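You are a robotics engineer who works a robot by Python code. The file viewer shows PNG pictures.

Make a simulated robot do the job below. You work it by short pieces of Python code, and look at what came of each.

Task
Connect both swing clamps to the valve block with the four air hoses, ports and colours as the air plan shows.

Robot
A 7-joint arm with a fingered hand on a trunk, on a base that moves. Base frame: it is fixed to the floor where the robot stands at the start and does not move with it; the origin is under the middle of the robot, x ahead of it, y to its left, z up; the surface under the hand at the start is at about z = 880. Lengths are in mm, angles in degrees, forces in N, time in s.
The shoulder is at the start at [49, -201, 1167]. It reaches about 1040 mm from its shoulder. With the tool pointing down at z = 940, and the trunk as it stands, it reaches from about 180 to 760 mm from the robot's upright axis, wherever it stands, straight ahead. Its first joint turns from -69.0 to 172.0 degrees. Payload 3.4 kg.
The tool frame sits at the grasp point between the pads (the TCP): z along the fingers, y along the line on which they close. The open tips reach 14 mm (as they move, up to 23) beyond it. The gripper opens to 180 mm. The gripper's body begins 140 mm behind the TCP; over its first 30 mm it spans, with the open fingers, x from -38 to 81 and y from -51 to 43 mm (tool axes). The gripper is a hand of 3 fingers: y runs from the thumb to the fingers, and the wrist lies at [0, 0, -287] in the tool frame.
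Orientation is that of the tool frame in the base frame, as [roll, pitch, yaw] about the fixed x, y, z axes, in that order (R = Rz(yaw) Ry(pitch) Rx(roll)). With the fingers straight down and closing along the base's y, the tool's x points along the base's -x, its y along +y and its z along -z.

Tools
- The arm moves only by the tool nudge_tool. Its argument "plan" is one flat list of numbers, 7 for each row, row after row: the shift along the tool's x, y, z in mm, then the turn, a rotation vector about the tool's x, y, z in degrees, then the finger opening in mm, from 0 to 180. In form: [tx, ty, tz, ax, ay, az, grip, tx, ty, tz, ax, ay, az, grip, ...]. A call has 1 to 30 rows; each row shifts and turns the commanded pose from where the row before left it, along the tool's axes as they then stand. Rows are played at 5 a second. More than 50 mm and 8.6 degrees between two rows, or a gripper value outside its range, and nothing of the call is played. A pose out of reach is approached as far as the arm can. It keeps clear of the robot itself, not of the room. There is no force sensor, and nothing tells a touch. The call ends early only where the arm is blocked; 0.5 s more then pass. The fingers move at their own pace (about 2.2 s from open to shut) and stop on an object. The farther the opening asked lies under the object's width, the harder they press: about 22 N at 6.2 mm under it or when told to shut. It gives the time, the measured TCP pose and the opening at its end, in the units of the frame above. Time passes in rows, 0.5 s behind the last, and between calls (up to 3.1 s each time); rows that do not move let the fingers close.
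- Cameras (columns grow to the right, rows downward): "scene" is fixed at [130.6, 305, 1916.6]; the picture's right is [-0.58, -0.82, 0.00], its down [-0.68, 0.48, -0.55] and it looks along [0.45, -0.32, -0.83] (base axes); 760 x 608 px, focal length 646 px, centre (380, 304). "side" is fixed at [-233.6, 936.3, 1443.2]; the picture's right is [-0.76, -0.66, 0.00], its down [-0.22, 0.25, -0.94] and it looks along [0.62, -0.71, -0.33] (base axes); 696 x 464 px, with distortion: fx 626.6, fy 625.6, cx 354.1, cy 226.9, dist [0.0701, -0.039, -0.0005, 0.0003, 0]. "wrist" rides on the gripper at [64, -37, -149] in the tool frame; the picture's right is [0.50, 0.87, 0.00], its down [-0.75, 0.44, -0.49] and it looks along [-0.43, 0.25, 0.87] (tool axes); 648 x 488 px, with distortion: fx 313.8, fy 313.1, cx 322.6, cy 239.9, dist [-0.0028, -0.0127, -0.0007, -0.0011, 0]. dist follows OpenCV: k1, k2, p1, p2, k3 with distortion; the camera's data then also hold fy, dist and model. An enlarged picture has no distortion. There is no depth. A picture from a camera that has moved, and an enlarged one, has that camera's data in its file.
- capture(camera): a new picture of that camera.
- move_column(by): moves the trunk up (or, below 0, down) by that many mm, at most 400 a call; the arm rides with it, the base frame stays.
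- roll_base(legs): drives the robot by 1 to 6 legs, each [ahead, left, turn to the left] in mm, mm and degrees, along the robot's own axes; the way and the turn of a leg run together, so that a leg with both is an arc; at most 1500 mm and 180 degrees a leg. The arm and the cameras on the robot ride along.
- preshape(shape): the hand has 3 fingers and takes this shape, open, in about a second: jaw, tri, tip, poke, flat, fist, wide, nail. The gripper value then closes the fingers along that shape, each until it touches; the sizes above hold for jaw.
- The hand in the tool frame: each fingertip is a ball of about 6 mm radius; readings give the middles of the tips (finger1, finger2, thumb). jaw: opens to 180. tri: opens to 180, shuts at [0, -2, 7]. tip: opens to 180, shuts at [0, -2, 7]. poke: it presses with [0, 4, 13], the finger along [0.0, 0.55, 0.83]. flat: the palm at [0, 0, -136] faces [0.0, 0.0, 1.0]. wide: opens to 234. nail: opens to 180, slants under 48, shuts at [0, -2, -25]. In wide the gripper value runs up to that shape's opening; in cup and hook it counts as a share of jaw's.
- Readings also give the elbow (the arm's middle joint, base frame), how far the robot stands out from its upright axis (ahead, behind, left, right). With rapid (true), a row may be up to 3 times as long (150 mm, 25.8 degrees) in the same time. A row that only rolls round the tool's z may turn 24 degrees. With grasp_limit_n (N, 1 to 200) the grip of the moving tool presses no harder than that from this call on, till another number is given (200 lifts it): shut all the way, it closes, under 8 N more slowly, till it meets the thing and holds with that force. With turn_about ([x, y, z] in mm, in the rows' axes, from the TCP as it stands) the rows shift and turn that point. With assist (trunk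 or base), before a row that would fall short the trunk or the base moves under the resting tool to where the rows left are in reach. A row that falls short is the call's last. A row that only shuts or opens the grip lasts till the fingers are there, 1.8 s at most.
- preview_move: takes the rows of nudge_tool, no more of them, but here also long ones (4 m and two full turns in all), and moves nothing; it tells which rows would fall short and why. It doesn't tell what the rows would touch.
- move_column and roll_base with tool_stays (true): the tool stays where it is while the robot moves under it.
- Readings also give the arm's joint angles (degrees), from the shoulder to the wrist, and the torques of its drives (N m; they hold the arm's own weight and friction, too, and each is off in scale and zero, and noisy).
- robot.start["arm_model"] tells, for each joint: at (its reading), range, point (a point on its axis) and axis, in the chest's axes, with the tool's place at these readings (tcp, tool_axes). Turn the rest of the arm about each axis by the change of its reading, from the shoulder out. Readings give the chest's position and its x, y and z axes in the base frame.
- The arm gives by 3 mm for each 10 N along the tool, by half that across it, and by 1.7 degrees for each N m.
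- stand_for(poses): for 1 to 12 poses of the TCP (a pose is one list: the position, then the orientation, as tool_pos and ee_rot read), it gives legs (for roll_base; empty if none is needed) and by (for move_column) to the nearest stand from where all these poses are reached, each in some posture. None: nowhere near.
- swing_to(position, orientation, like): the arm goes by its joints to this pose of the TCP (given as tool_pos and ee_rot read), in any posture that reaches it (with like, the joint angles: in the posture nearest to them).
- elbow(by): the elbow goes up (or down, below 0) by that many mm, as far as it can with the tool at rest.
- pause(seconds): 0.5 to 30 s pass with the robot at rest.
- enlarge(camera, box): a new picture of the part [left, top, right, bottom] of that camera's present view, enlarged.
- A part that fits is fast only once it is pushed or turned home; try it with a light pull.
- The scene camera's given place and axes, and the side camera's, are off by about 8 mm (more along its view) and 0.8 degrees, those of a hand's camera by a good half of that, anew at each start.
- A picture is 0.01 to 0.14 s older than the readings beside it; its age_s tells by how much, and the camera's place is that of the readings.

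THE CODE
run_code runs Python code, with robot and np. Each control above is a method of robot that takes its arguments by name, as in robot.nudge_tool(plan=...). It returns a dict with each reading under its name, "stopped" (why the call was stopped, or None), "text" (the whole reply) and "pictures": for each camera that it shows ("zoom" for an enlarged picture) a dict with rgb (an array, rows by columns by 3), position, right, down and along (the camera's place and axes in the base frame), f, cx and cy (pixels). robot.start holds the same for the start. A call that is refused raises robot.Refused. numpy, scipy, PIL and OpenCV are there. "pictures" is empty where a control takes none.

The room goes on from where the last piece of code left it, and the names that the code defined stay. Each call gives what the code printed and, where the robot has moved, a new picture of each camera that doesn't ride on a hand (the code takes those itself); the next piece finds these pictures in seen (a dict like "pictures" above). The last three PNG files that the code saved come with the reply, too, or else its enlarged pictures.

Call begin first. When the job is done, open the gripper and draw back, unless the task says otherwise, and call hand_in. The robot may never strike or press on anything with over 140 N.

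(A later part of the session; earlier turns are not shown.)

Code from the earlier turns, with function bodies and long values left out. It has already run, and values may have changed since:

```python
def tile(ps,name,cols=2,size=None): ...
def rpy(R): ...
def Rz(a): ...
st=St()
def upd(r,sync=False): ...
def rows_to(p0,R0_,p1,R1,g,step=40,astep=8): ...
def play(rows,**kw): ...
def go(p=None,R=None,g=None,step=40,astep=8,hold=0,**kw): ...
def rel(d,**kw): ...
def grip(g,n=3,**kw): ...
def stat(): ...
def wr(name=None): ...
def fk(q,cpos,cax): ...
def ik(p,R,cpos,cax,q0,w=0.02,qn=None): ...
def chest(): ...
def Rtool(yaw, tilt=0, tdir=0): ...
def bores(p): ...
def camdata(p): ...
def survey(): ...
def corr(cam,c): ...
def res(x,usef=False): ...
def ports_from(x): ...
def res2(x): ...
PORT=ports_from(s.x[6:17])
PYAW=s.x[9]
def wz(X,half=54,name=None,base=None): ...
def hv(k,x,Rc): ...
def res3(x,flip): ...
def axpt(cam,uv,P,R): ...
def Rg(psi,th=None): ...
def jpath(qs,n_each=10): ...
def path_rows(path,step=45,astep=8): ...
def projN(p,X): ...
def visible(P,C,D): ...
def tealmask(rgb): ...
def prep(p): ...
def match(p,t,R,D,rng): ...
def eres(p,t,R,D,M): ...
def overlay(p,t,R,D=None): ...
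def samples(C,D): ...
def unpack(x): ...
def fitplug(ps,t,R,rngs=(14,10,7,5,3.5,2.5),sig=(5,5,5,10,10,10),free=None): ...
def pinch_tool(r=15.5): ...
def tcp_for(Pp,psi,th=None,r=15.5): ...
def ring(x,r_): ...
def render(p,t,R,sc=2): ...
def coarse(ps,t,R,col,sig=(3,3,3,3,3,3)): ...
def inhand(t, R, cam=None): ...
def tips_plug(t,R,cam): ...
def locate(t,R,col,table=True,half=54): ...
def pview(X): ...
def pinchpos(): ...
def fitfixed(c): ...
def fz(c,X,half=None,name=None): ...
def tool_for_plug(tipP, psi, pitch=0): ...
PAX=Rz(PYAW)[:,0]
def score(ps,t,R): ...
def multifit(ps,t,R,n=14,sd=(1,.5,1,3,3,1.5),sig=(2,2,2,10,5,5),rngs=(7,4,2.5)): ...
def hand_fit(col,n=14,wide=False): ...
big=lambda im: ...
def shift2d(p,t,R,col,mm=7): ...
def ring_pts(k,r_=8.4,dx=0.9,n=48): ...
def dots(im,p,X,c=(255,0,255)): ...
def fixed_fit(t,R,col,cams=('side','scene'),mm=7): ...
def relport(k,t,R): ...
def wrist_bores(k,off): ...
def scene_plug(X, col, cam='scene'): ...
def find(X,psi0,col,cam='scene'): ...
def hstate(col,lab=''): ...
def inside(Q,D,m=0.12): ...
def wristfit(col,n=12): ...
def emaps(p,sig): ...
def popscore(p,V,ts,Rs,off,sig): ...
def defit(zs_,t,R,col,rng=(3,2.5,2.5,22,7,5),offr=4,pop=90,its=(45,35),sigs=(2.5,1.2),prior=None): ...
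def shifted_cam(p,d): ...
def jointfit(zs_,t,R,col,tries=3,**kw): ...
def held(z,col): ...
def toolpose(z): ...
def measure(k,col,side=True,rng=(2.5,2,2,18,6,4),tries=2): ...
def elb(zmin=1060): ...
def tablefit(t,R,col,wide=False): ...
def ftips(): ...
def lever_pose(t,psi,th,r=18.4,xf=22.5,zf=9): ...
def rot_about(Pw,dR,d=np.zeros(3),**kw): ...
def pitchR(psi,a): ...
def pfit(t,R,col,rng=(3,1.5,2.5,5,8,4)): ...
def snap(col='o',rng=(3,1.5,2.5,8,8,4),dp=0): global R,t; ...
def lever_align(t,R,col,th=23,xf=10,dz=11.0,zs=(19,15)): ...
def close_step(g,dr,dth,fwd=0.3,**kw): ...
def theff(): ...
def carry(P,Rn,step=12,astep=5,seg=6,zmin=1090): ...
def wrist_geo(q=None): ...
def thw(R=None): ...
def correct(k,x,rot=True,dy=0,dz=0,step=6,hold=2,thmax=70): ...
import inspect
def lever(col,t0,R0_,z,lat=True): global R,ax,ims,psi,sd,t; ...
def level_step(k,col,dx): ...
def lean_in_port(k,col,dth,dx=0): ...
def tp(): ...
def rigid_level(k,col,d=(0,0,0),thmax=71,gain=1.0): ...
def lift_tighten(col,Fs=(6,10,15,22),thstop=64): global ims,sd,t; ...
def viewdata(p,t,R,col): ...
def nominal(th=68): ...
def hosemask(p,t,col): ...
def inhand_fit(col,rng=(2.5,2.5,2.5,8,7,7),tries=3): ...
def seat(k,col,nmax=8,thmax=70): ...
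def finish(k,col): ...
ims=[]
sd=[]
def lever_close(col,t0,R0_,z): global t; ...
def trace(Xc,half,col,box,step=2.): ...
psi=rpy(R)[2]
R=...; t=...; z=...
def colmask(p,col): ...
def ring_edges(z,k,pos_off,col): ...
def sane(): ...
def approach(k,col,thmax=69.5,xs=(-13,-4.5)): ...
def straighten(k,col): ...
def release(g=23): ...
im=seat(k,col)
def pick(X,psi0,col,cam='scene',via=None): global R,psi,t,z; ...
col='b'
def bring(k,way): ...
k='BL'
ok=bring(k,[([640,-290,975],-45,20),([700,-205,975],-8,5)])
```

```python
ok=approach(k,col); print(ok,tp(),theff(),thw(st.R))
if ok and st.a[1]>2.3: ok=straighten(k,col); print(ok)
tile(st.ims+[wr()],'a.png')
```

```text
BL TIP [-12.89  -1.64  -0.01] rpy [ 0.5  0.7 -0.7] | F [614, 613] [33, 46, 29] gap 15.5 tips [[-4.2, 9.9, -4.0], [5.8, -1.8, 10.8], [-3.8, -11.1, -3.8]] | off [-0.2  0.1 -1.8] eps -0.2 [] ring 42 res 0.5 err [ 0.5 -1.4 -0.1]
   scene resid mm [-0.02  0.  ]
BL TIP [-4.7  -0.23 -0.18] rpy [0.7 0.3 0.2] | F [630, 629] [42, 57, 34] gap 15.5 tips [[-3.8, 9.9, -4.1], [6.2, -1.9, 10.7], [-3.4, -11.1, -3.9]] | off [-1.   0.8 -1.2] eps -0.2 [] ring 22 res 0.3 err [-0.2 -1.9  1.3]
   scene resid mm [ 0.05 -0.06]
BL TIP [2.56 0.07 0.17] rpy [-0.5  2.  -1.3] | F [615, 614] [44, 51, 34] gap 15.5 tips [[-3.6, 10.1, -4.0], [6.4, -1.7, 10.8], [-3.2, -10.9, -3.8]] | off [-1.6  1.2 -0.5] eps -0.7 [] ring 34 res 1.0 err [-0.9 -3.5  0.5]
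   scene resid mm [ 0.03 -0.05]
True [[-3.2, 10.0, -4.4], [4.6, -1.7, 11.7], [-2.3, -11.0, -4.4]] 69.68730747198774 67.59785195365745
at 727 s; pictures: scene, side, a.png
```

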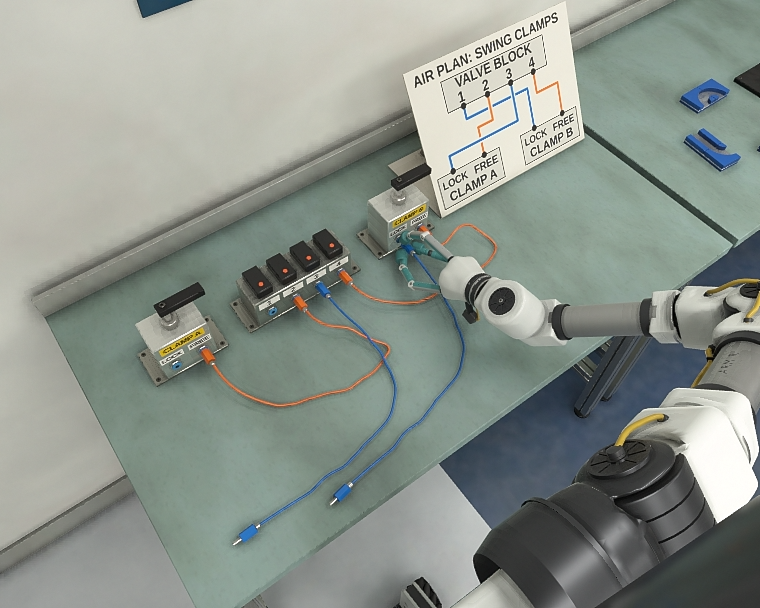

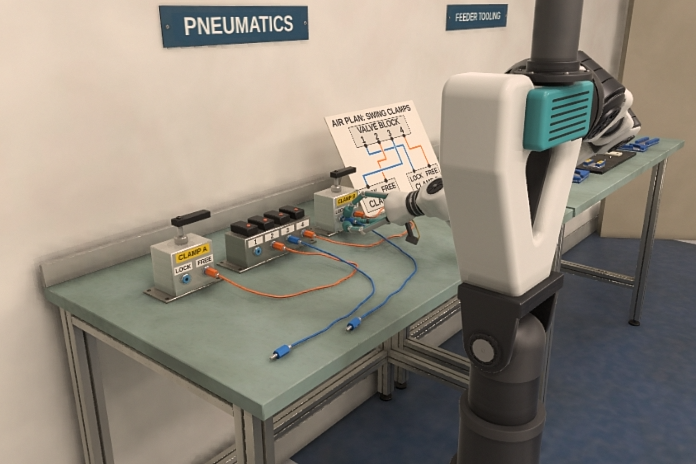

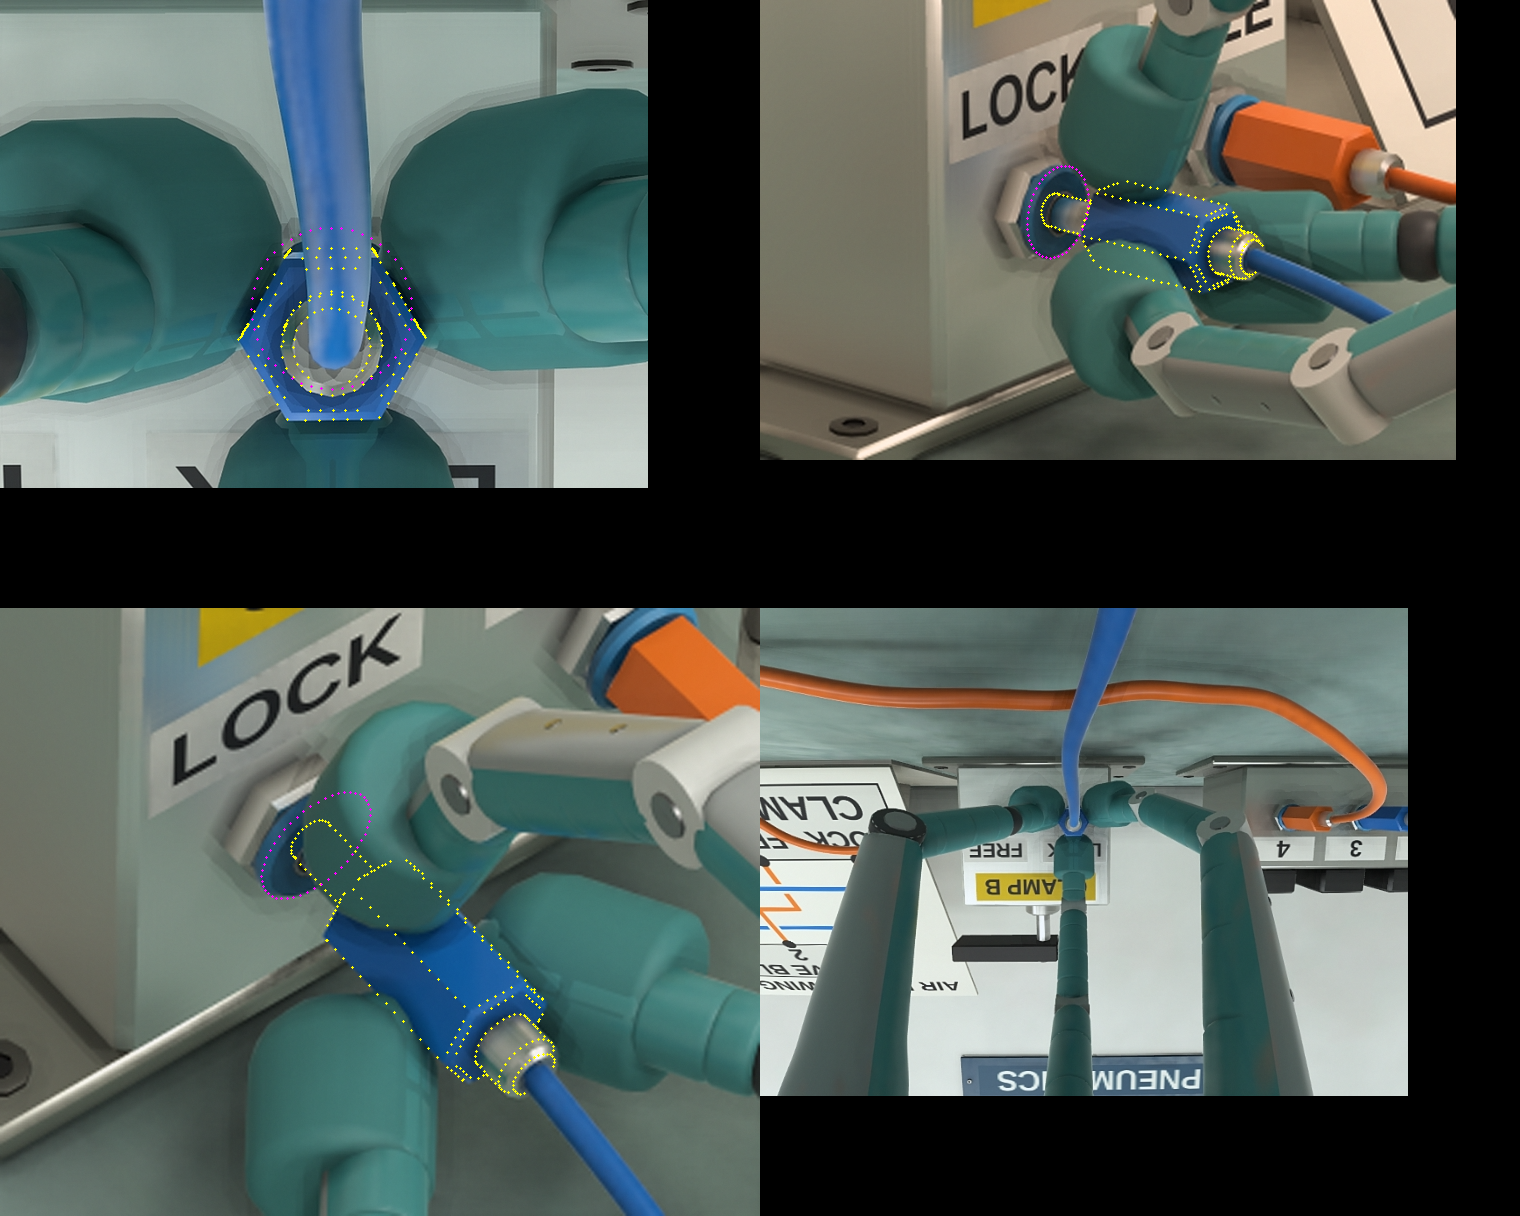

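```python
grip(4,1,grasp_limit_n=10)
e,a=level_step(k,col,2)
im=seat(k,col); print(st.e)
ok=False
if st.e[0]>13.2:
    ok=finish(k,col); print(ok); stat()
if ok:
    zs=fz('side',PORT[k],40); w=wr()
    go(np.array([640,-120,1080.]),Rg(30,25),step=25,astep=5,hold=1); stat(); print(st.r['elbow'],st.r['robot x, y, heading'],st.r['chest position'],st.r['stands out'])
    tile([w,zs,fz('scene',np.array([500,230,890.]),150),fz('side',np.array([500,230,890.]),120)],'a.png')
else: tile(im[-6:],'a.png',cols=3,size=(522,348))
```

```text
BL TIP [ 3.9  -0.14  0.3 ] rpy [-0.9  2.2 -1.2] | F [603, 600] [35, 49, 28] gap 17.2 tips [[-2.7, 10.0, -4.6], [5.5, -0.1, 10.2], [-3.0, -10.1, -3.3]] | off [-1.6  0.2 -0.7] eps -0.8 [] ring 26 res 1.8 err [-0.7 -2.4  1.3]
   scene resid mm [ 0.02 -0.04]
BL TIP [ 7.08  0.02 -0.3 ] rpy [-0.7  1.4 -0.1] | F [603, 601] [39, 39, 29] gap 17.2 tips [[-2.7, 9.9, -4.6], [5.5, -0.2, 10.2], [-3.0, -10.2, -3.3]] | off [-2.2  0.5 -0.6] eps 0.0 [] ring 25 res 0.4 err [-0.2 -1.2  0.8]
   scene resid mm [ 0.07 -0.13]
BL TIP [ 7.58 -0.08 -0.3 ] rpy [-0.9  3.9 -0.2] | F [576, 576] [36, 41, 26] gap 17.3 tips [[-3.4, 9.1, -5.1], [6.2, -0.7, 9.7], [-1.2, -9.7, -3.6]] | off [-1.1  0.7 -1.7] eps 0.4 [] ring 0 res 0.3 err [-2.2 -2.4  2.9]
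   scene resid mm [0.06 0.  ]
    [[-2.4, 9.2, -5.5], [4.2, -0.8, 10.7], [-0.4, -9.7, -3.9]] 71.7
BL TIP [7.11 0.55 0.68] rpy [-0.9  3.4 -0.6] | F [583, 573] [42, 45, 21] gap 17.4 tips [[-2.6, 8.3, -3.8], [5.2, -0.5, 9.4], [-1.4, -9.7, -3.6]] | off [-1.9  1.2 -1. ] eps 0.1 [] ring 32 res 2.3 err [-2.9 -2.   3.9]
   scene resid mm [ 0.07 -0.1 ]
    [[-1.9, 8.4, -4.1], [3.3, -0.7, 10.2], [-0.6, -9.6, -3.9]] 71.5
BL TIP [7.79 0.29 0.4 ] rpy [-0.8  3.2 -0.7] | F [583, 579] [42, 38, 25] gap 17.8 tips [[-2.5, 8.4, -4.0], [7.0, -0.2, 9.6], [-1.3, -9.6, -3.8]] | off [-1.5  0.6 -1.4] eps -0.5 [] ring 21 res 1.4 err [-3.3 -1.3  4.8]
   scene resid mm [ 0.12 -0.13]
    [[-1.8, 8.4, -4.3], [5.0, -0.3, 10.7], [-0.4, -9.6, -4.1]] 71.2
BL TIP [ 9.19 -0.16 -0.22] rpy [-0.1  2.7 -0.8] | F [583, 581] [38, 37, 28] gap 17.9 tips [[-2.2, 8.4, -4.1], [7.3, -0.2, 9.6], [-2.2, -10.5, -4.0]] | off [-1.5  1.3 -0.2] eps -0.3 [] ring 23 res 0.3 err [-2.7 -1.7  4.6]
   scene resid mm [-0.    0.04]
    [[-1.5, 8.4, -4.4], [5.5, -0.1, 10.7], [-1.3, -10.5, -4.4]] 70.8
BL TIP [ 9.97 -0.23 -0.24] rpy [-0.2  2.6 -0.7] | F [581, 577] [35, 35, 31] gap 17.5 tips [[-2.1, 8.7, -4.1], [7.3, 0.0, 9.5], [-2.2, -10.3, -4.0]] | off [-1.8  1.6 -0.4] eps -0.1 [] ring 0 res 0.1 err [-4.6 -2.   5.2]
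   scene resid mm [0.03 0.02]
    [[-1.5, 8.6, -4.4], [5.5, 0.1, 10.7], [-1.3, -10.3, -4.4]] 70.7
BL TIP [13.44  0.23 -0.11] rpy [ 0.6  2.5 -0.3] | F [583, 581] [32, 37, 25] gap 17.6 tips [[-2.3, 8.5, -4.3], [7.2, -0.1, 9.3], [-1.9, -8.9, -4.6]] | off [-1.7  0.5 -1.1] eps -0.5 [] ring 24 res 1.1 err [-3.7 -2.   5.8]
   scene resid mm [ 0.07 -0.09]
    [[-1.6, 8.4, -4.7], [5.4, 0.0, 10.4], [-0.9, -9.0, -4.8]] 70.7
[13.44  0.23 -0.11]
BL TIP [13.55  0.22  0.14] rpy [ 0.2  2.  -0. ] | F [582, 580] [28, 37, 33] gap 18.3 tips [[-1.5, 8.4, -4.3], [6.1, -0.6, 9.0], [-1.1, -9.0, -4.6]] | off [-1.3  0.3 -1.1] eps -0.4 [] ring 23 res 1.4 err [-5.8 -2.2  5.8]
   scene resid mm [ 0.1  -0.11]
BL TIP [13.54  0.19 -0.04] rpy [ 0.7  2.4 -0.3] | F [568, 567] [29, 49, 29] gap 16.9 tips [[-2.8, 8.3, -4.3], [5.8, -1.2, 9.4], [-2.4, -9.1, -4.6]] | off [-1.   0.9 -0.9] eps -0.4 [] ring 24 res 0.8 err [ 4.1 -1.2  4.3]
   scene resid mm [ 0.05 -0.05]
True
t 744.4 p [ 735.2 -195.   980.8] rpy [129.3  52.8 125.2] err [0. 0. 0.] [0. 0. 0.] gap 22.7 tips [[14.4, 9.3, 6.7], [-15.1, 7.8, 6.7], [0.3, -18.3, 6.9]] q [38.1, 84.4, -77.5, 113.0, -36.1, -31.4, 59.2]
t 747.7 p [ 639.5 -118.8 1080.2] rpy [167.3  21.8 177.9] err [-0.5  1.2  0.2] [-0.41 -0.31  0.24] gap 22.7 tips [[14.4, 9.3, 6.7], [-14.8, 9.7, 6.8], [0.3, -18.3, 6.9]] q [62.4, 81.6, -53.8, 131.7, 83.6, -75.3, -40.9]
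[226.2, -369.6, 1278.0] [126.6, 207.3, 0.1] [128.7, 200.3, 1300.1] [553.0, 291.0, 268.0, 662.0]
at 748 s; pictures: scene, side, a.png
```

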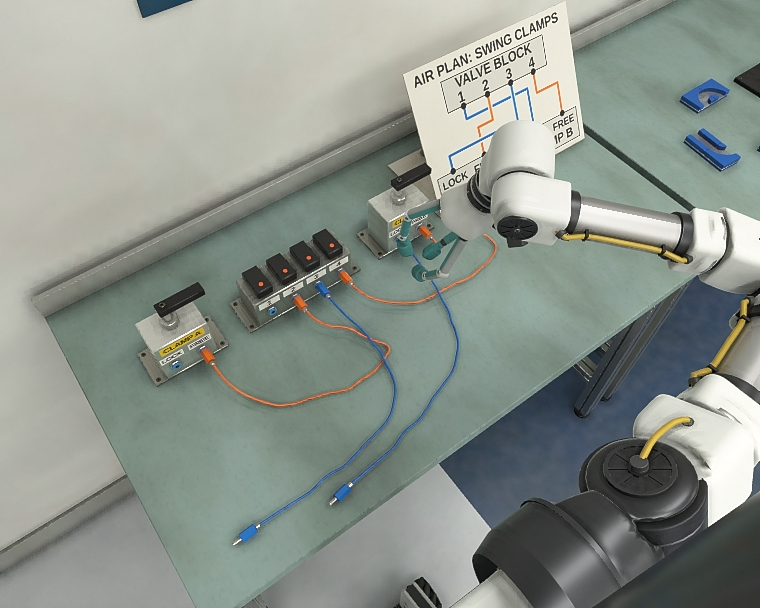

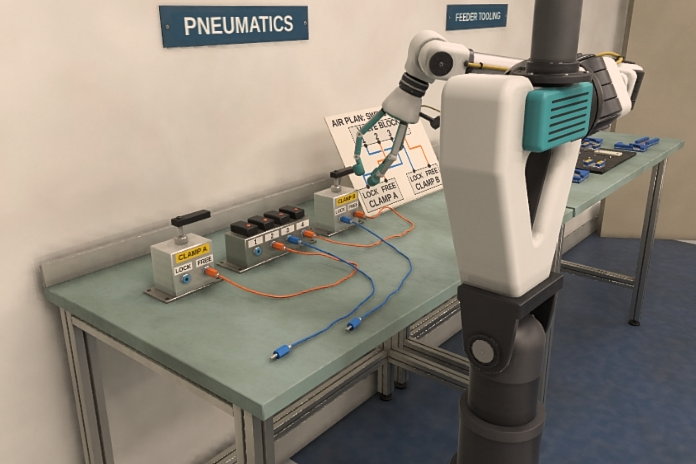

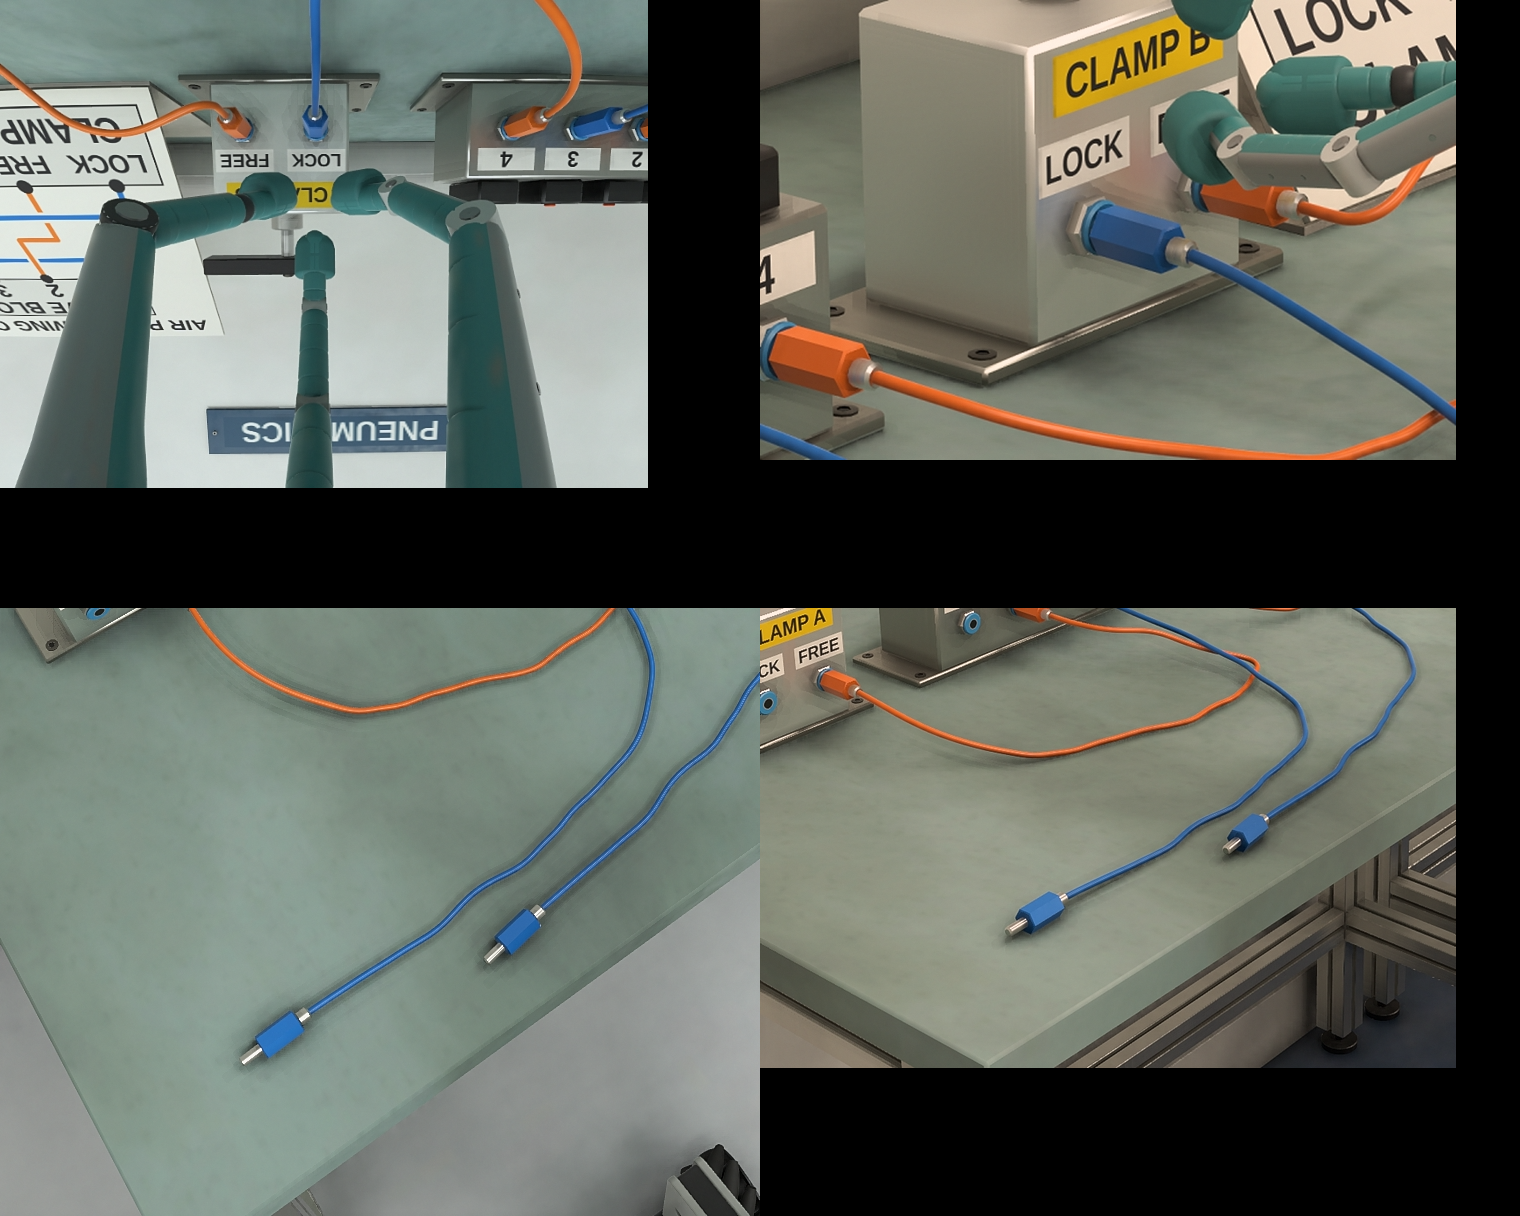

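```python
r=robot.roll_base(legs=[[-126,100,0]]); print(r['stopped']); upd(robot.pause(seconds=0.5),True); stat(); print(st.r['robot x, y, heading'],st.r['elbow'])
st.aw=.8
tb1,Rb1=find([472,318],92,'b'); f1=st.fim
tb2,Rb2=find([440,168],102,'b'); f2=st.fim
tile([f1,f2],'a.png')
```

```text
None
t 750.5 p [ 514.4  -12.8 1081.4] rpy [167.4  21.9 177.7] err [0. 0. 0.] [0. 0. 0.] gap 21.7 tips [[14.4, 9.3, 6.7], [-15.9, 9.3, 8.1], [0.3, -18.3, 6.9]] q [62.2, 82.0, -53.8, 131.5, 83.8, -74.8, -41.0]
[-4.9, 306.3, -0.0] [100.4, -271.3, 1279.3]
found [469.19 316.78 887.  ] 94.3 96
found [441.34 164.57 887.  ] 100.4 103
at 751 s; pictures: scene, side, a.png
```

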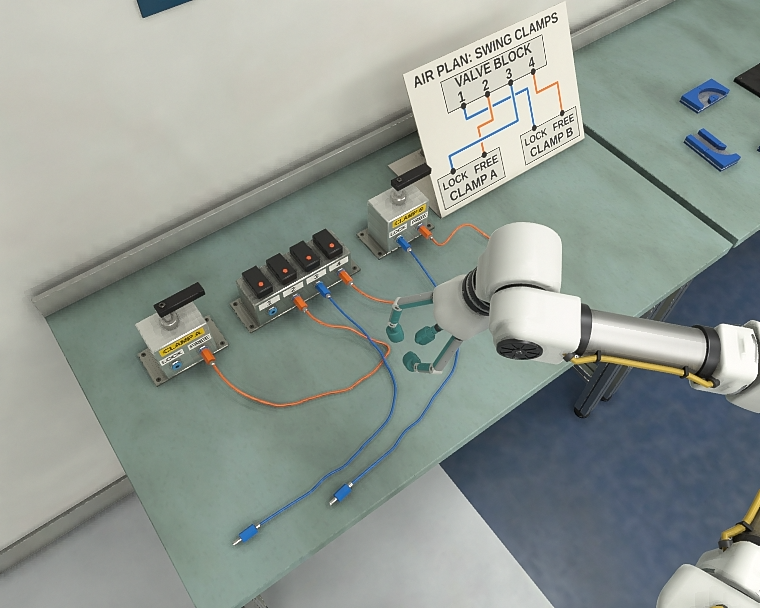

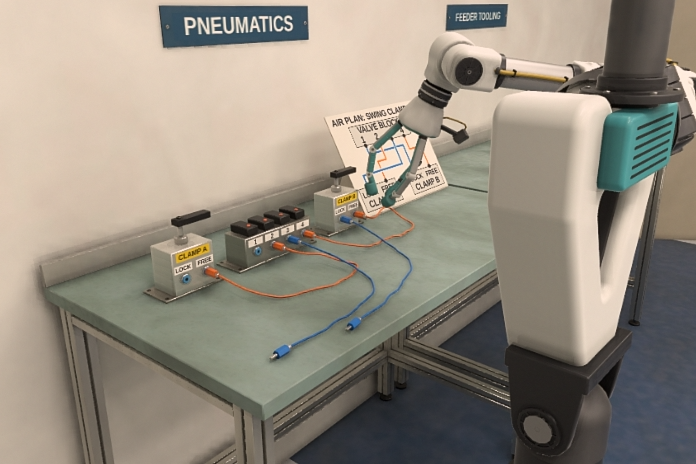

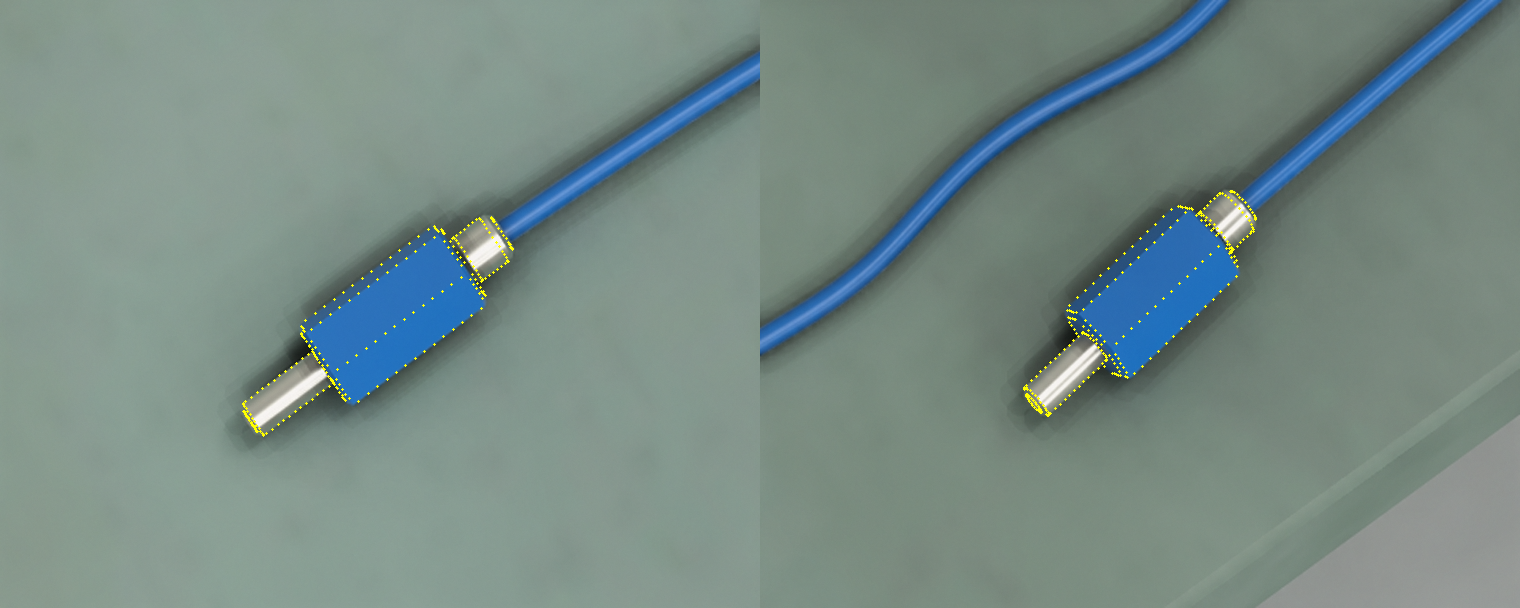

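```python
col='b'; t,R=tb1.copy(),Rb1; psi=rpy(R)[2]
P,Rn=lever_pose(np.array([t[0],t[1],886.9]),psi,23,xf=9.5,zf=30)
rows=rows_to(st.cp,st.cR,P+[0,0,70],Rn,24,40,8); pv=robot.preview_move(plan=[float(x) for r in rows for x in r])['text']; print(pv)
if 'every row' in pv:
    go(P+[0,0,70],Rn,g=24,step=25,astep=6,hold=2); st.cp=st.p.copy(); st.cR=st.R.copy(); stat(); print(st.r['elbow'])
    z=wz(t); t2,R2,_=jointfit([z],t,R,col,rng=(10,10,.7,.5,.7,5),tries=3); print(t2,rpy(R2),jointfit.F,jointfit.sc,'off',tb1-t2)
    tile([overlay(z,t2,R2),wr()],'a.png')
```

```text
every row is in reach
fingertips at the last pose, as now bent (base frame): [[455.0, 289.0, 976.0], [469.0, 316.0, 986.0], [486.0, 291.0, 976.0]]
t 754.3 p [471.3 296.5 985. ] rpy [ 167.6   20.  -118.2] err [0. 0. 0.] [0. 0. 0.] gap 23.1 tips [[16.1, 8.9, 6.5], [-15.9, 9.3, 8.1], [0.1, -19.1, 7.0]] q [64.4, 41.3, -66.4, 124.2, 83.2, -83.0, -76.5]
[304.2, -125.9, 1171.3]
[469.55 318.01 886.14] [ 0.07  0.7  94.25] [489, 489, 489] [95] off [-0.35 -1.23  0.86]
at 754 s; pictures: scene, side, a.png
```

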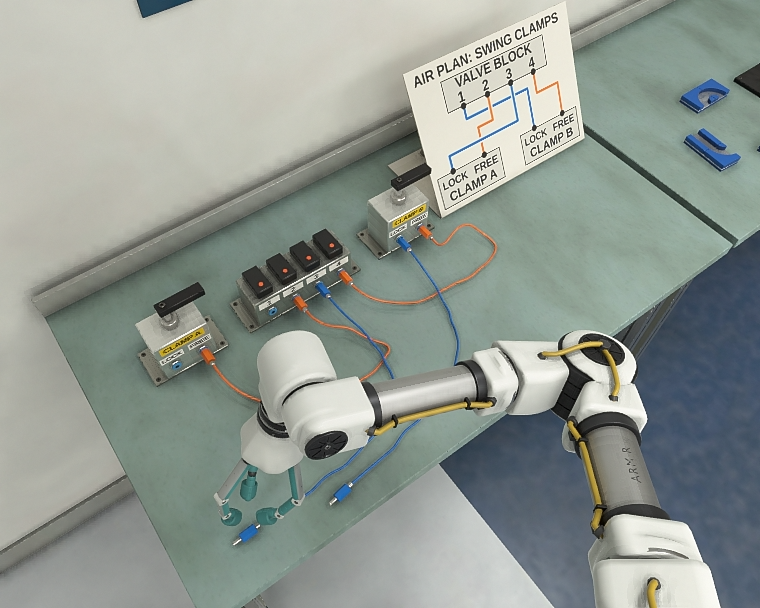

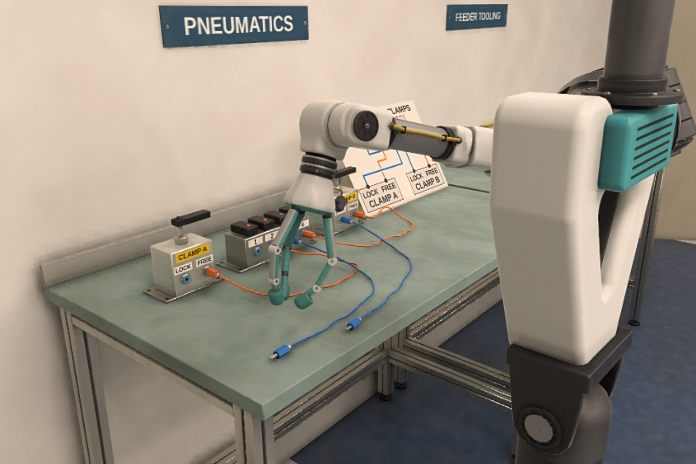

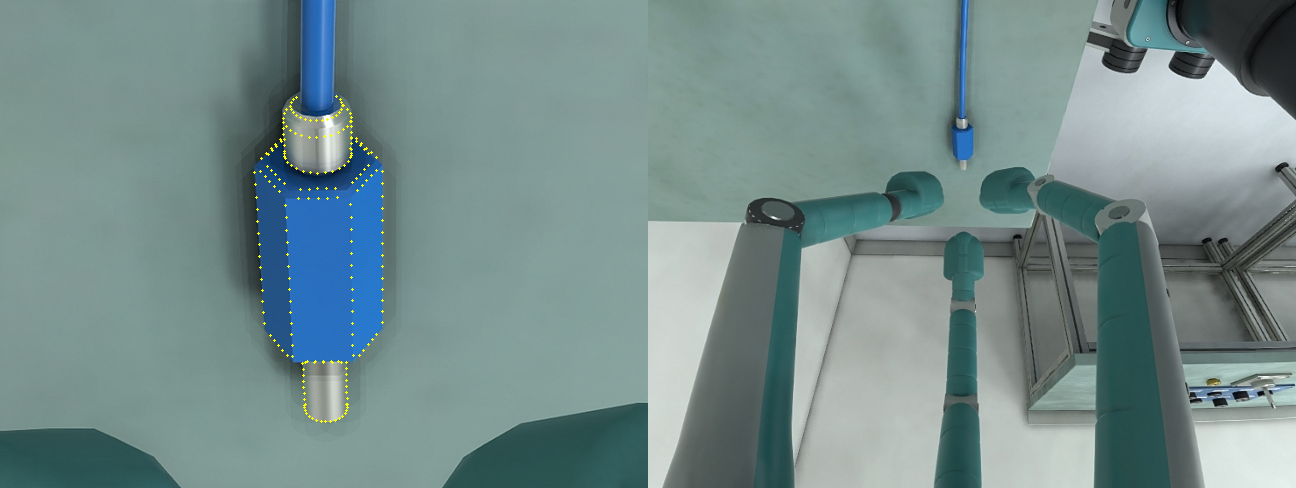

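```python
st.pim=[]
ok=pick(t2[:2],rpy(R2)[2],col,cam=None); print(ok); print(st.r['elbow'])
if st.pim: tile(st.pim+[sd[-1]],'a.png',cols=3,size=(486,366))
```

```text
t 755.1 p [468.3 309.1 986.1] rpy [ 168.    20.  -117.6] err [0. 0. 0.] [0. 0. 0.] gap 23.1 tips [[16.1, 8.9, 6.5], [-15.9, 9.3, 8.1], [0.1, -19.1, 7.0]] q [64.7, 39.9, -66.9, 124.1, 82.4, -83.4, -75.7]
[309.9, -118.1, 1172.7]
[470.58 317.29 887.01] [-0.09  0.39 94.32] [414, 413] [86]
0.3 -3.2 [470.09 318.   886.75] [ 0.01  0.51 94.28] [88] [[-16.2, 15.2, 7.7], [9.5, -0.5, 18.5], [-16.3, -17.1, 7.3]]
0.1 0 [469.37 317.61 887.53] [-0.06  0.29 94.4 ] [83] [[-16.2, 16.5, 4.0], [9.6, 0.9, 14.8], [-16.0, -15.7, 3.5]]
t 759.3 p [470.2 307.8 899.7] rpy [ 166.3   22.3 -118.1] err [ 1.67 -2.59 -0.73] [-0.21 -0.02 -0.02] gap 23.1 tips [[16.1, 8.9, 6.5], [-15.9, 9.3, 8.1], [0.1, -19.1, 7.0]] q [56.0, 41.0, -70.4, 120.4, 75.0, -74.7, -82.1]
rpy [-0.   0.3 92.2] z 886.7 [378, 378] [80] tips [[-8.0, 16.2, 1.6], [17.1, 1.2, 13.7], [-7.2, -14.3, 1.7]] gap 24.9 err [-0.7 -0.1  2.5]
   r [17.9, 19.1, 16.9]
rpy [-0.   0.4 92.3] z 887.0 [386, 385] [88] tips [[-8.6, 15.9, 1.5], [17.8, 1.1, 13.9], [-6.5, -14.4, 1.9]] gap 25.2 err [ 0.4 -1.5  2.3]
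   r [18.4, 19.1, 16.9]
False
[289.9, -120.8, 1131.7]
at 763 s; pictures: scene, side, a.png
```

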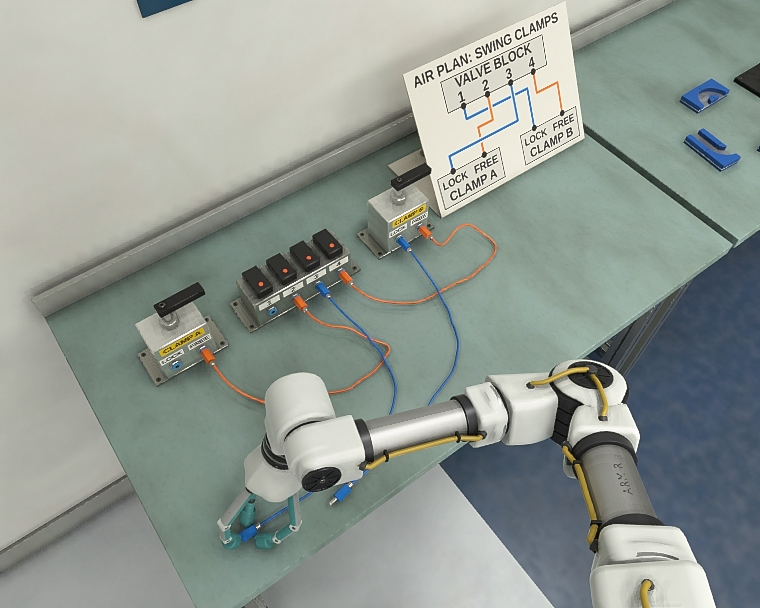

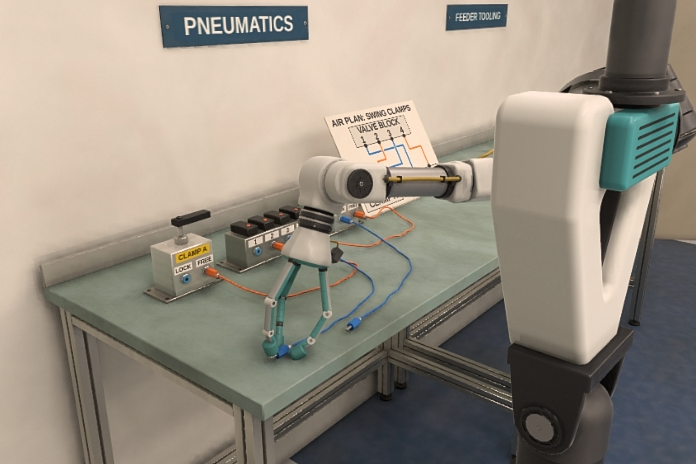

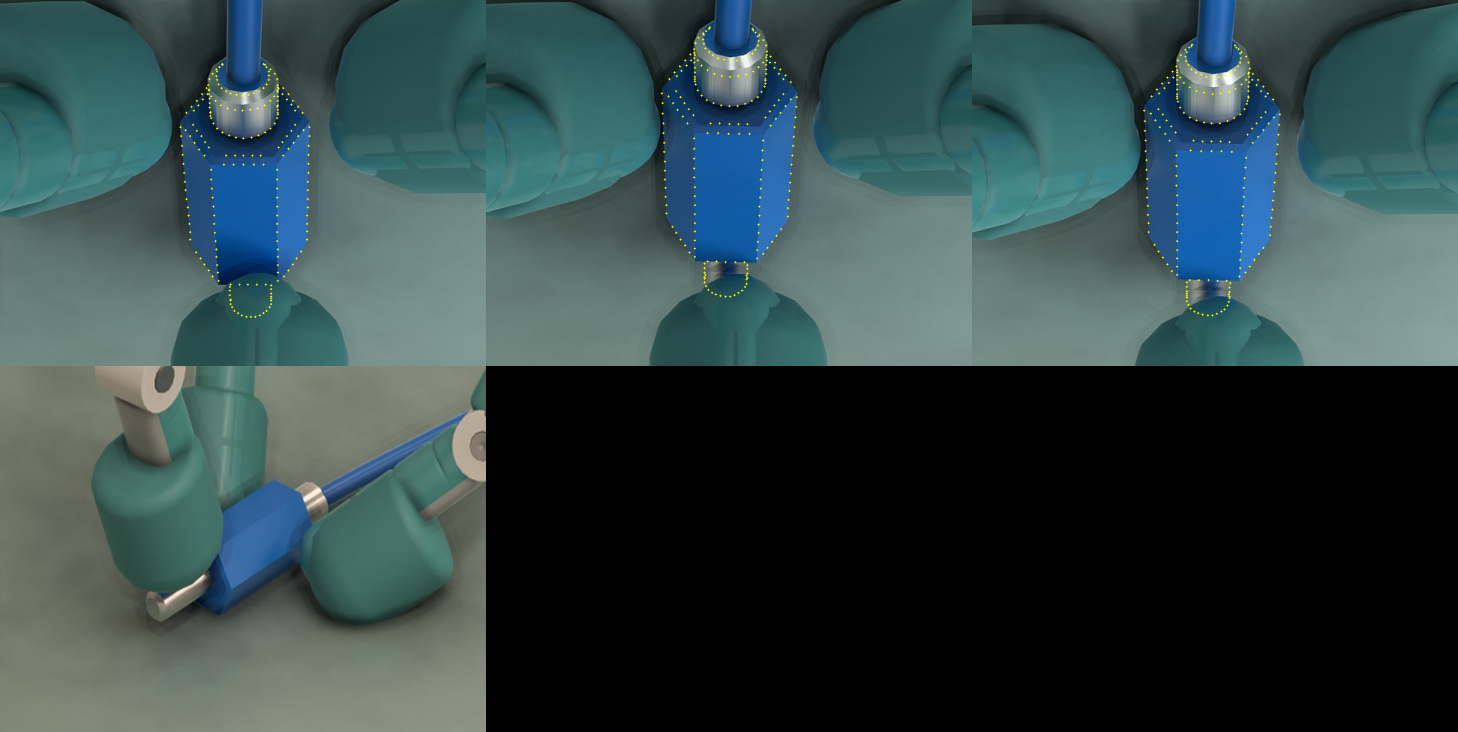

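```python
print(thw(st.R))
src=inspect.getsource(lever_align).replace("dp=np.degrees((T[1][2]-mid[2]-dz)/25) if zf==zs[0] else 0","dp=0"); exec(src)
rel([0,0,40],step=8,hold=1); st.pim=[]
ok=pick(t[:2].copy(),rpy(R)[2],col,cam=None); print(ok); print(st.r['elbow'])
if st.pim: tile(st.pim+[sd[-1]],'a.png',cols=3,size=(486,366))
```

```text
25.75443987746393
t 764.9 p [470.3 305.6 986.2] rpy [ 168.1   19.7 -119.8] err [0. 0. 0.] [0. 0. 0.] gap 25.8 tips [[16.1, 8.9, 6.7], [-16.6, 9.5, 7.1], [-0.3, -18.8, 7.3]] q [64.8, 40.2, -67.3, 124.5, 81.5, -82.9, -73.3]
[306.1, -122.8, 1173.6]
[469.19 317.59 887.01] [ 0.01  0.36 92.35] [421, 420] [90]
-0.1 0 [469.27 318.11 888.11] [ 0.02  0.45 92.44] [86] [[-16.2, 15.9, 9.2], [10.3, 0.1, 20.1], [-15.6, -16.3, 8.8]]
0.1 0 [469.83 318.03 887.13] [-0.04  0.34 92.3 ] [85] [[-17.1, 16.9, 3.3], [9.4, 1.0, 14.1], [-16.5, -15.3, 2.9]]
t 769.0 p [469.  306.7 899.9] rpy [ 168.    19.7 -119.8] err [-0.63  1.34  1.49] [-0.06  0.05 -0.09] gap 25.8 tips [[16.1, 8.9, 6.7], [-16.6, 9.5, 7.1], [-0.3, -18.8, 7.3]] q [57.2, 40.0, -72.1, 121.2, 72.3, -76.7, -77.2]
rpy [ 0.1 14.7 92. ] z 890.5 [305, 304] [77] tips [[-11.6, 16.2, -4.6], [6.9, 0.3, 11.1], [-10.8, -16.0, -4.7]] gap 24.5 err [ 0.8 -0.2  0.9]
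   r [18.4, 14.6, 18.8]
rpy [-0.  16.9 91.8] z 891.5 [318, 318] [80] tips [[-10.5, 15.7, -5.4], [11.7, 0.3, 12.4], [-10.5, -15.0, -5.5]] gap 22.5 err [ 0.7 -1.8  2.8]
   r [17.7, 19.3, 18.2]
rpy [-0.9 17.1 91.2] z 890.5 [280, 280] [68] tips [[-4.6, 12.6, -1.1], [10.7, 0.3, 11.5], [-4.9, -12.9, -3.3]] gap 19.8 err [ 1.3 -1.2  1.9]
   r [13.7, 14.2, 15.0]
rpy [-1.7 16.9 91.3] z 891.3 [261, 260] [60] tips [[-3.6, 12.4, -1.5], [10.9, 0.4, 11.7], [-3.1, -11.2, -3.3]] gap 19.5 err [ 1.6 -0.8  0.9]
   r [13.7, 14.1, 12.8]
rpy [ 2.7 19.  95.4] z 894.3 [189, 188] [20] tips [[1.1, 10.7, -4.1], [12.3, -1.6, 10.1], [0.1, -12.9, -4.7]] gap 18.5 err [ 0.7 -1.2  0.8]
   r [13.7, 12.7, 12.8]
rpy [-1.4 22.3 91.3] z 900.8 [149, 149] [63] tips [[-3.8, 10.0, -3.5], [8.0, 0.9, 10.1], [-3.1, -11.0, -3.9]] gap 17.5 err [ 0.  -0.6 -0.4]
   r [11.9, 11.5, 12.8]
theff 54.20429057223284
rpy [-0.5 22.7 91.9] z 900.7 [153, 152] [73] tips [[-3.9, 10.1, -3.7], [7.7, 1.0, 10.1], [-3.4, -11.0, -3.8]] gap 17.6 err [ 0.  -0.7 -0.4]
   r [11.9, 11.5, 12.8]
6 theff 54.54392931450938
rpy [-0.8 25.1 92.2] z 901.3 [138, 138] [61] tips [[-2.2, 9.9, -4.5], [7.9, 0.9, 9.9], [-2.8, -9.5, -3.4]] gap 17.0 err [-0.1 -0.7 -0.5]
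   r [11.5, 11.5, 11.1]
10 theff 56.95837855865526
rpy [-0.4 27.7 92.7] z 901.5 [124, 123] [43] tips [[-1.2, 9.8, -4.3], [7.3, 0.9, 10.1], [-2.0, -9.6, -3.2]] gap 17.1 err [-0.1 -0.7 -0.5]
   r [11.5, 10.7, 11.1]
14 theff 59.58649030169776
True
[269.9, -133.0, 1125.7]
at 779 s; pictures: scene, side, a.png
```

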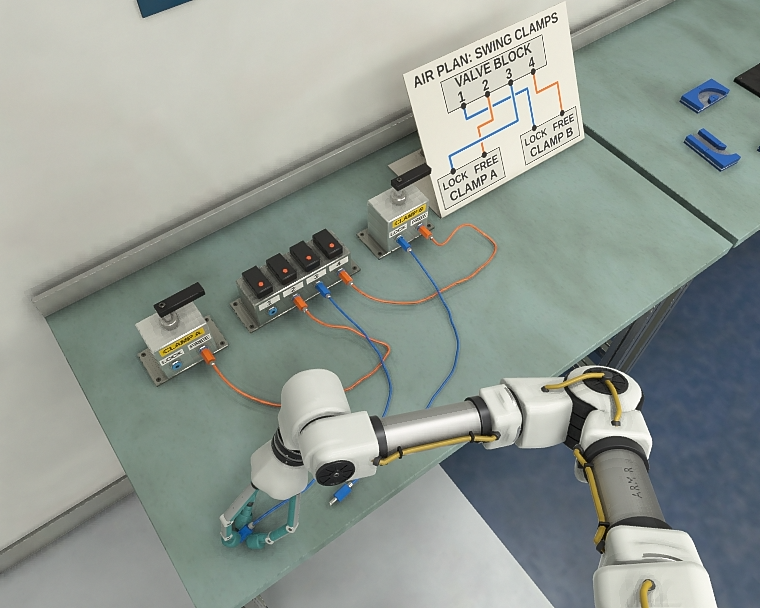

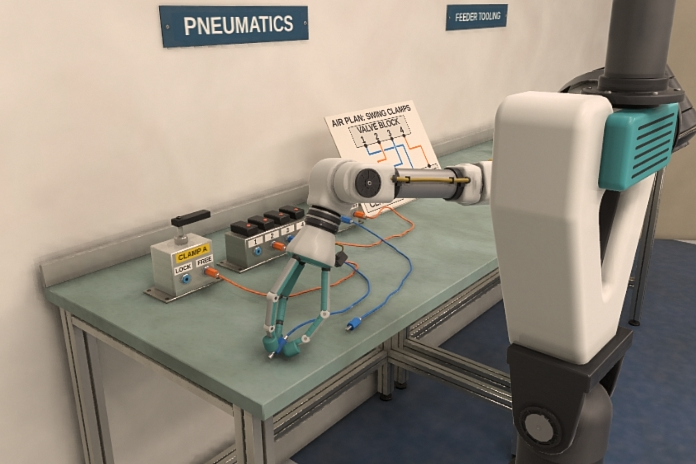

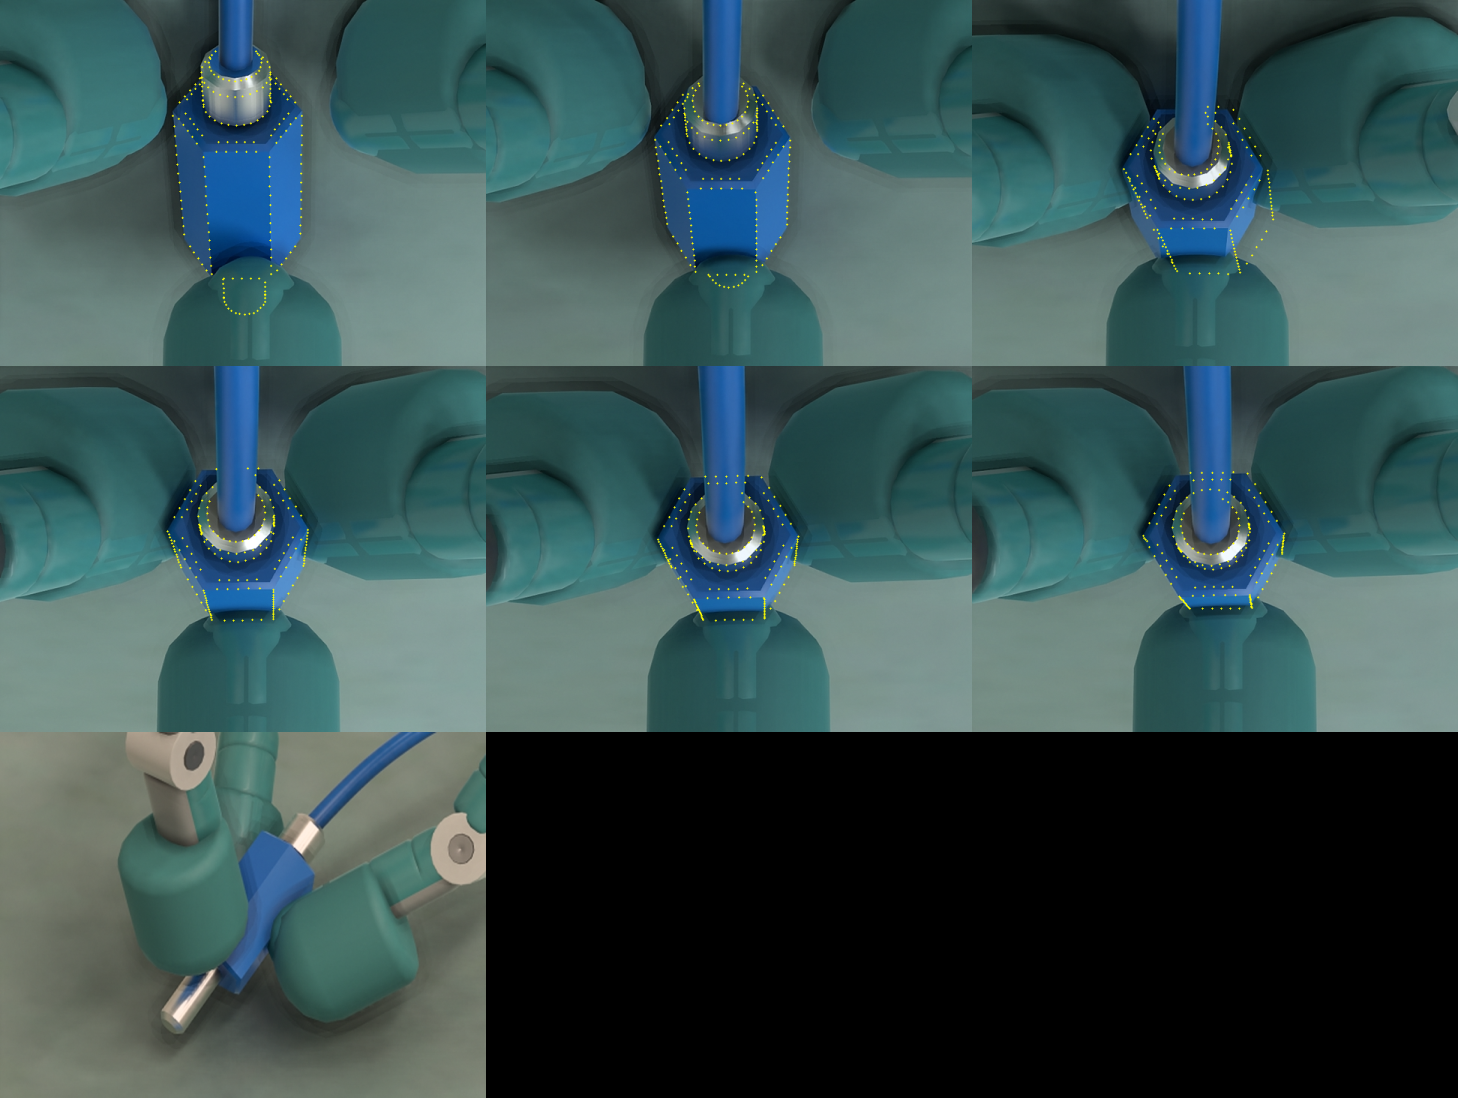

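```python
k='AL'; st.off0=np.array([-1.,-.5,-.5])
ok=bring(k,[([560,320,970],55,27),([660,295,975],10,22),([700,286,975],PYAW,5)]); print(ok)
tile(st.ims+[wr()],'a.png')
```

```text
t 783.5 p [544.2 300.7 987.1] rpy [ 162.4   28.  -159.8] err [-1.27  1.25 -0.46] [ 0.11 -0.02 -0.15] gap 17.7 tips [[10.2, 5.3, 6.5], [-9.6, 5.1, 6.1], [-0.2, -11.1, 5.2]] q [56.2, 42.3, -65.3, 127.2, 56.9, -74.4, -37.7]
[281.0, -135.7, 1138.2]
t 786.6 p [633.8 292.3 990.7] rpy [159.   32.1 153.4] err [0.01 1.81 0.4 ] [ 0.07 -0.14 -0.23] gap 16.9 tips [[10.2, 5.3, 6.5], [-9.6, 5.1, 6.1], [-0.2, -11.1, 5.2]] q [53.8, 27.2, -67.7, 117.1, 26.5, -91.5, 3.9]
[312.6, -46.7, 1094.5]
elbow [329.2, -66.8, 1142.6]
t 789.9 p [670.7 283.6 980.3] rpy [144.4  45.  135.9] err [ 0.6  -1.57 -1.56] [ 0.22 -0.31 -0.29] gap 16.9 tips [[10.4, 3.9, 6.2], [-9.6, 5.1, 6.1], [-0.2, -11.1, 5.2]] q [64.0, 30.9, -92.5, 113.3, 7.0, -81.2, 30.5]
[329.2, -66.8, 1142.6]
t 790.9 p [698.5 285.3 969.1] rpy [139.8  48.1 132.7] err [-1.69  0.38  0.26] [ 0.06  0.26 -0.13] gap 16.9 tips [[10.4, 3.9, 6.2], [-9.6, 5.1, 6.1], [-0.2, -11.1, 5.2]] q [62.3, 29.6, -93.5, 106.6, 0.2, -76.1, 32.3]
[329.0, -58.8, 1132.0]
t 792.0 p [723.5 285.6 946.1] rpy [139.8  48.2 132.6] err [ 0.33 -0.04  0.26] [-0.01  0.19 -0.23] gap 16.9 tips [[10.4, 3.9, 6.2], [-9.6, 5.1, 6.1], [-0.2, -11.1, 5.2]] q [61.8, 28.1, -94.3, 100.3, -0.6, -71.2, 33.2]
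[334.7, -48.1, 1127.8]
AL TIP [-24.27  -2.17  21.86] rpy [-0.   2.  -0.2] | F [420, 417, 417] [33, 37, 5] gap 17.9 tips [[-1.3, 8.6, -4.0], [7.6, 0.3, 9.7], [-1.4, -9.0, -3.8]] | off [-1.1 -0.5 -1. ] eps 0.3 ['1'] ring 137 res 2.1 err [ 0.3 -0.3  0.1]
   scene resid mm [0.3  0.23]
61.041314569996516 59.39644280520547 [[-1.1, 8.6, -4.0], [7.4, 0.2, 9.9], [-1.4, -9.0, -3.9]]
True
at 793 s; pictures: scene, side, a.png
```

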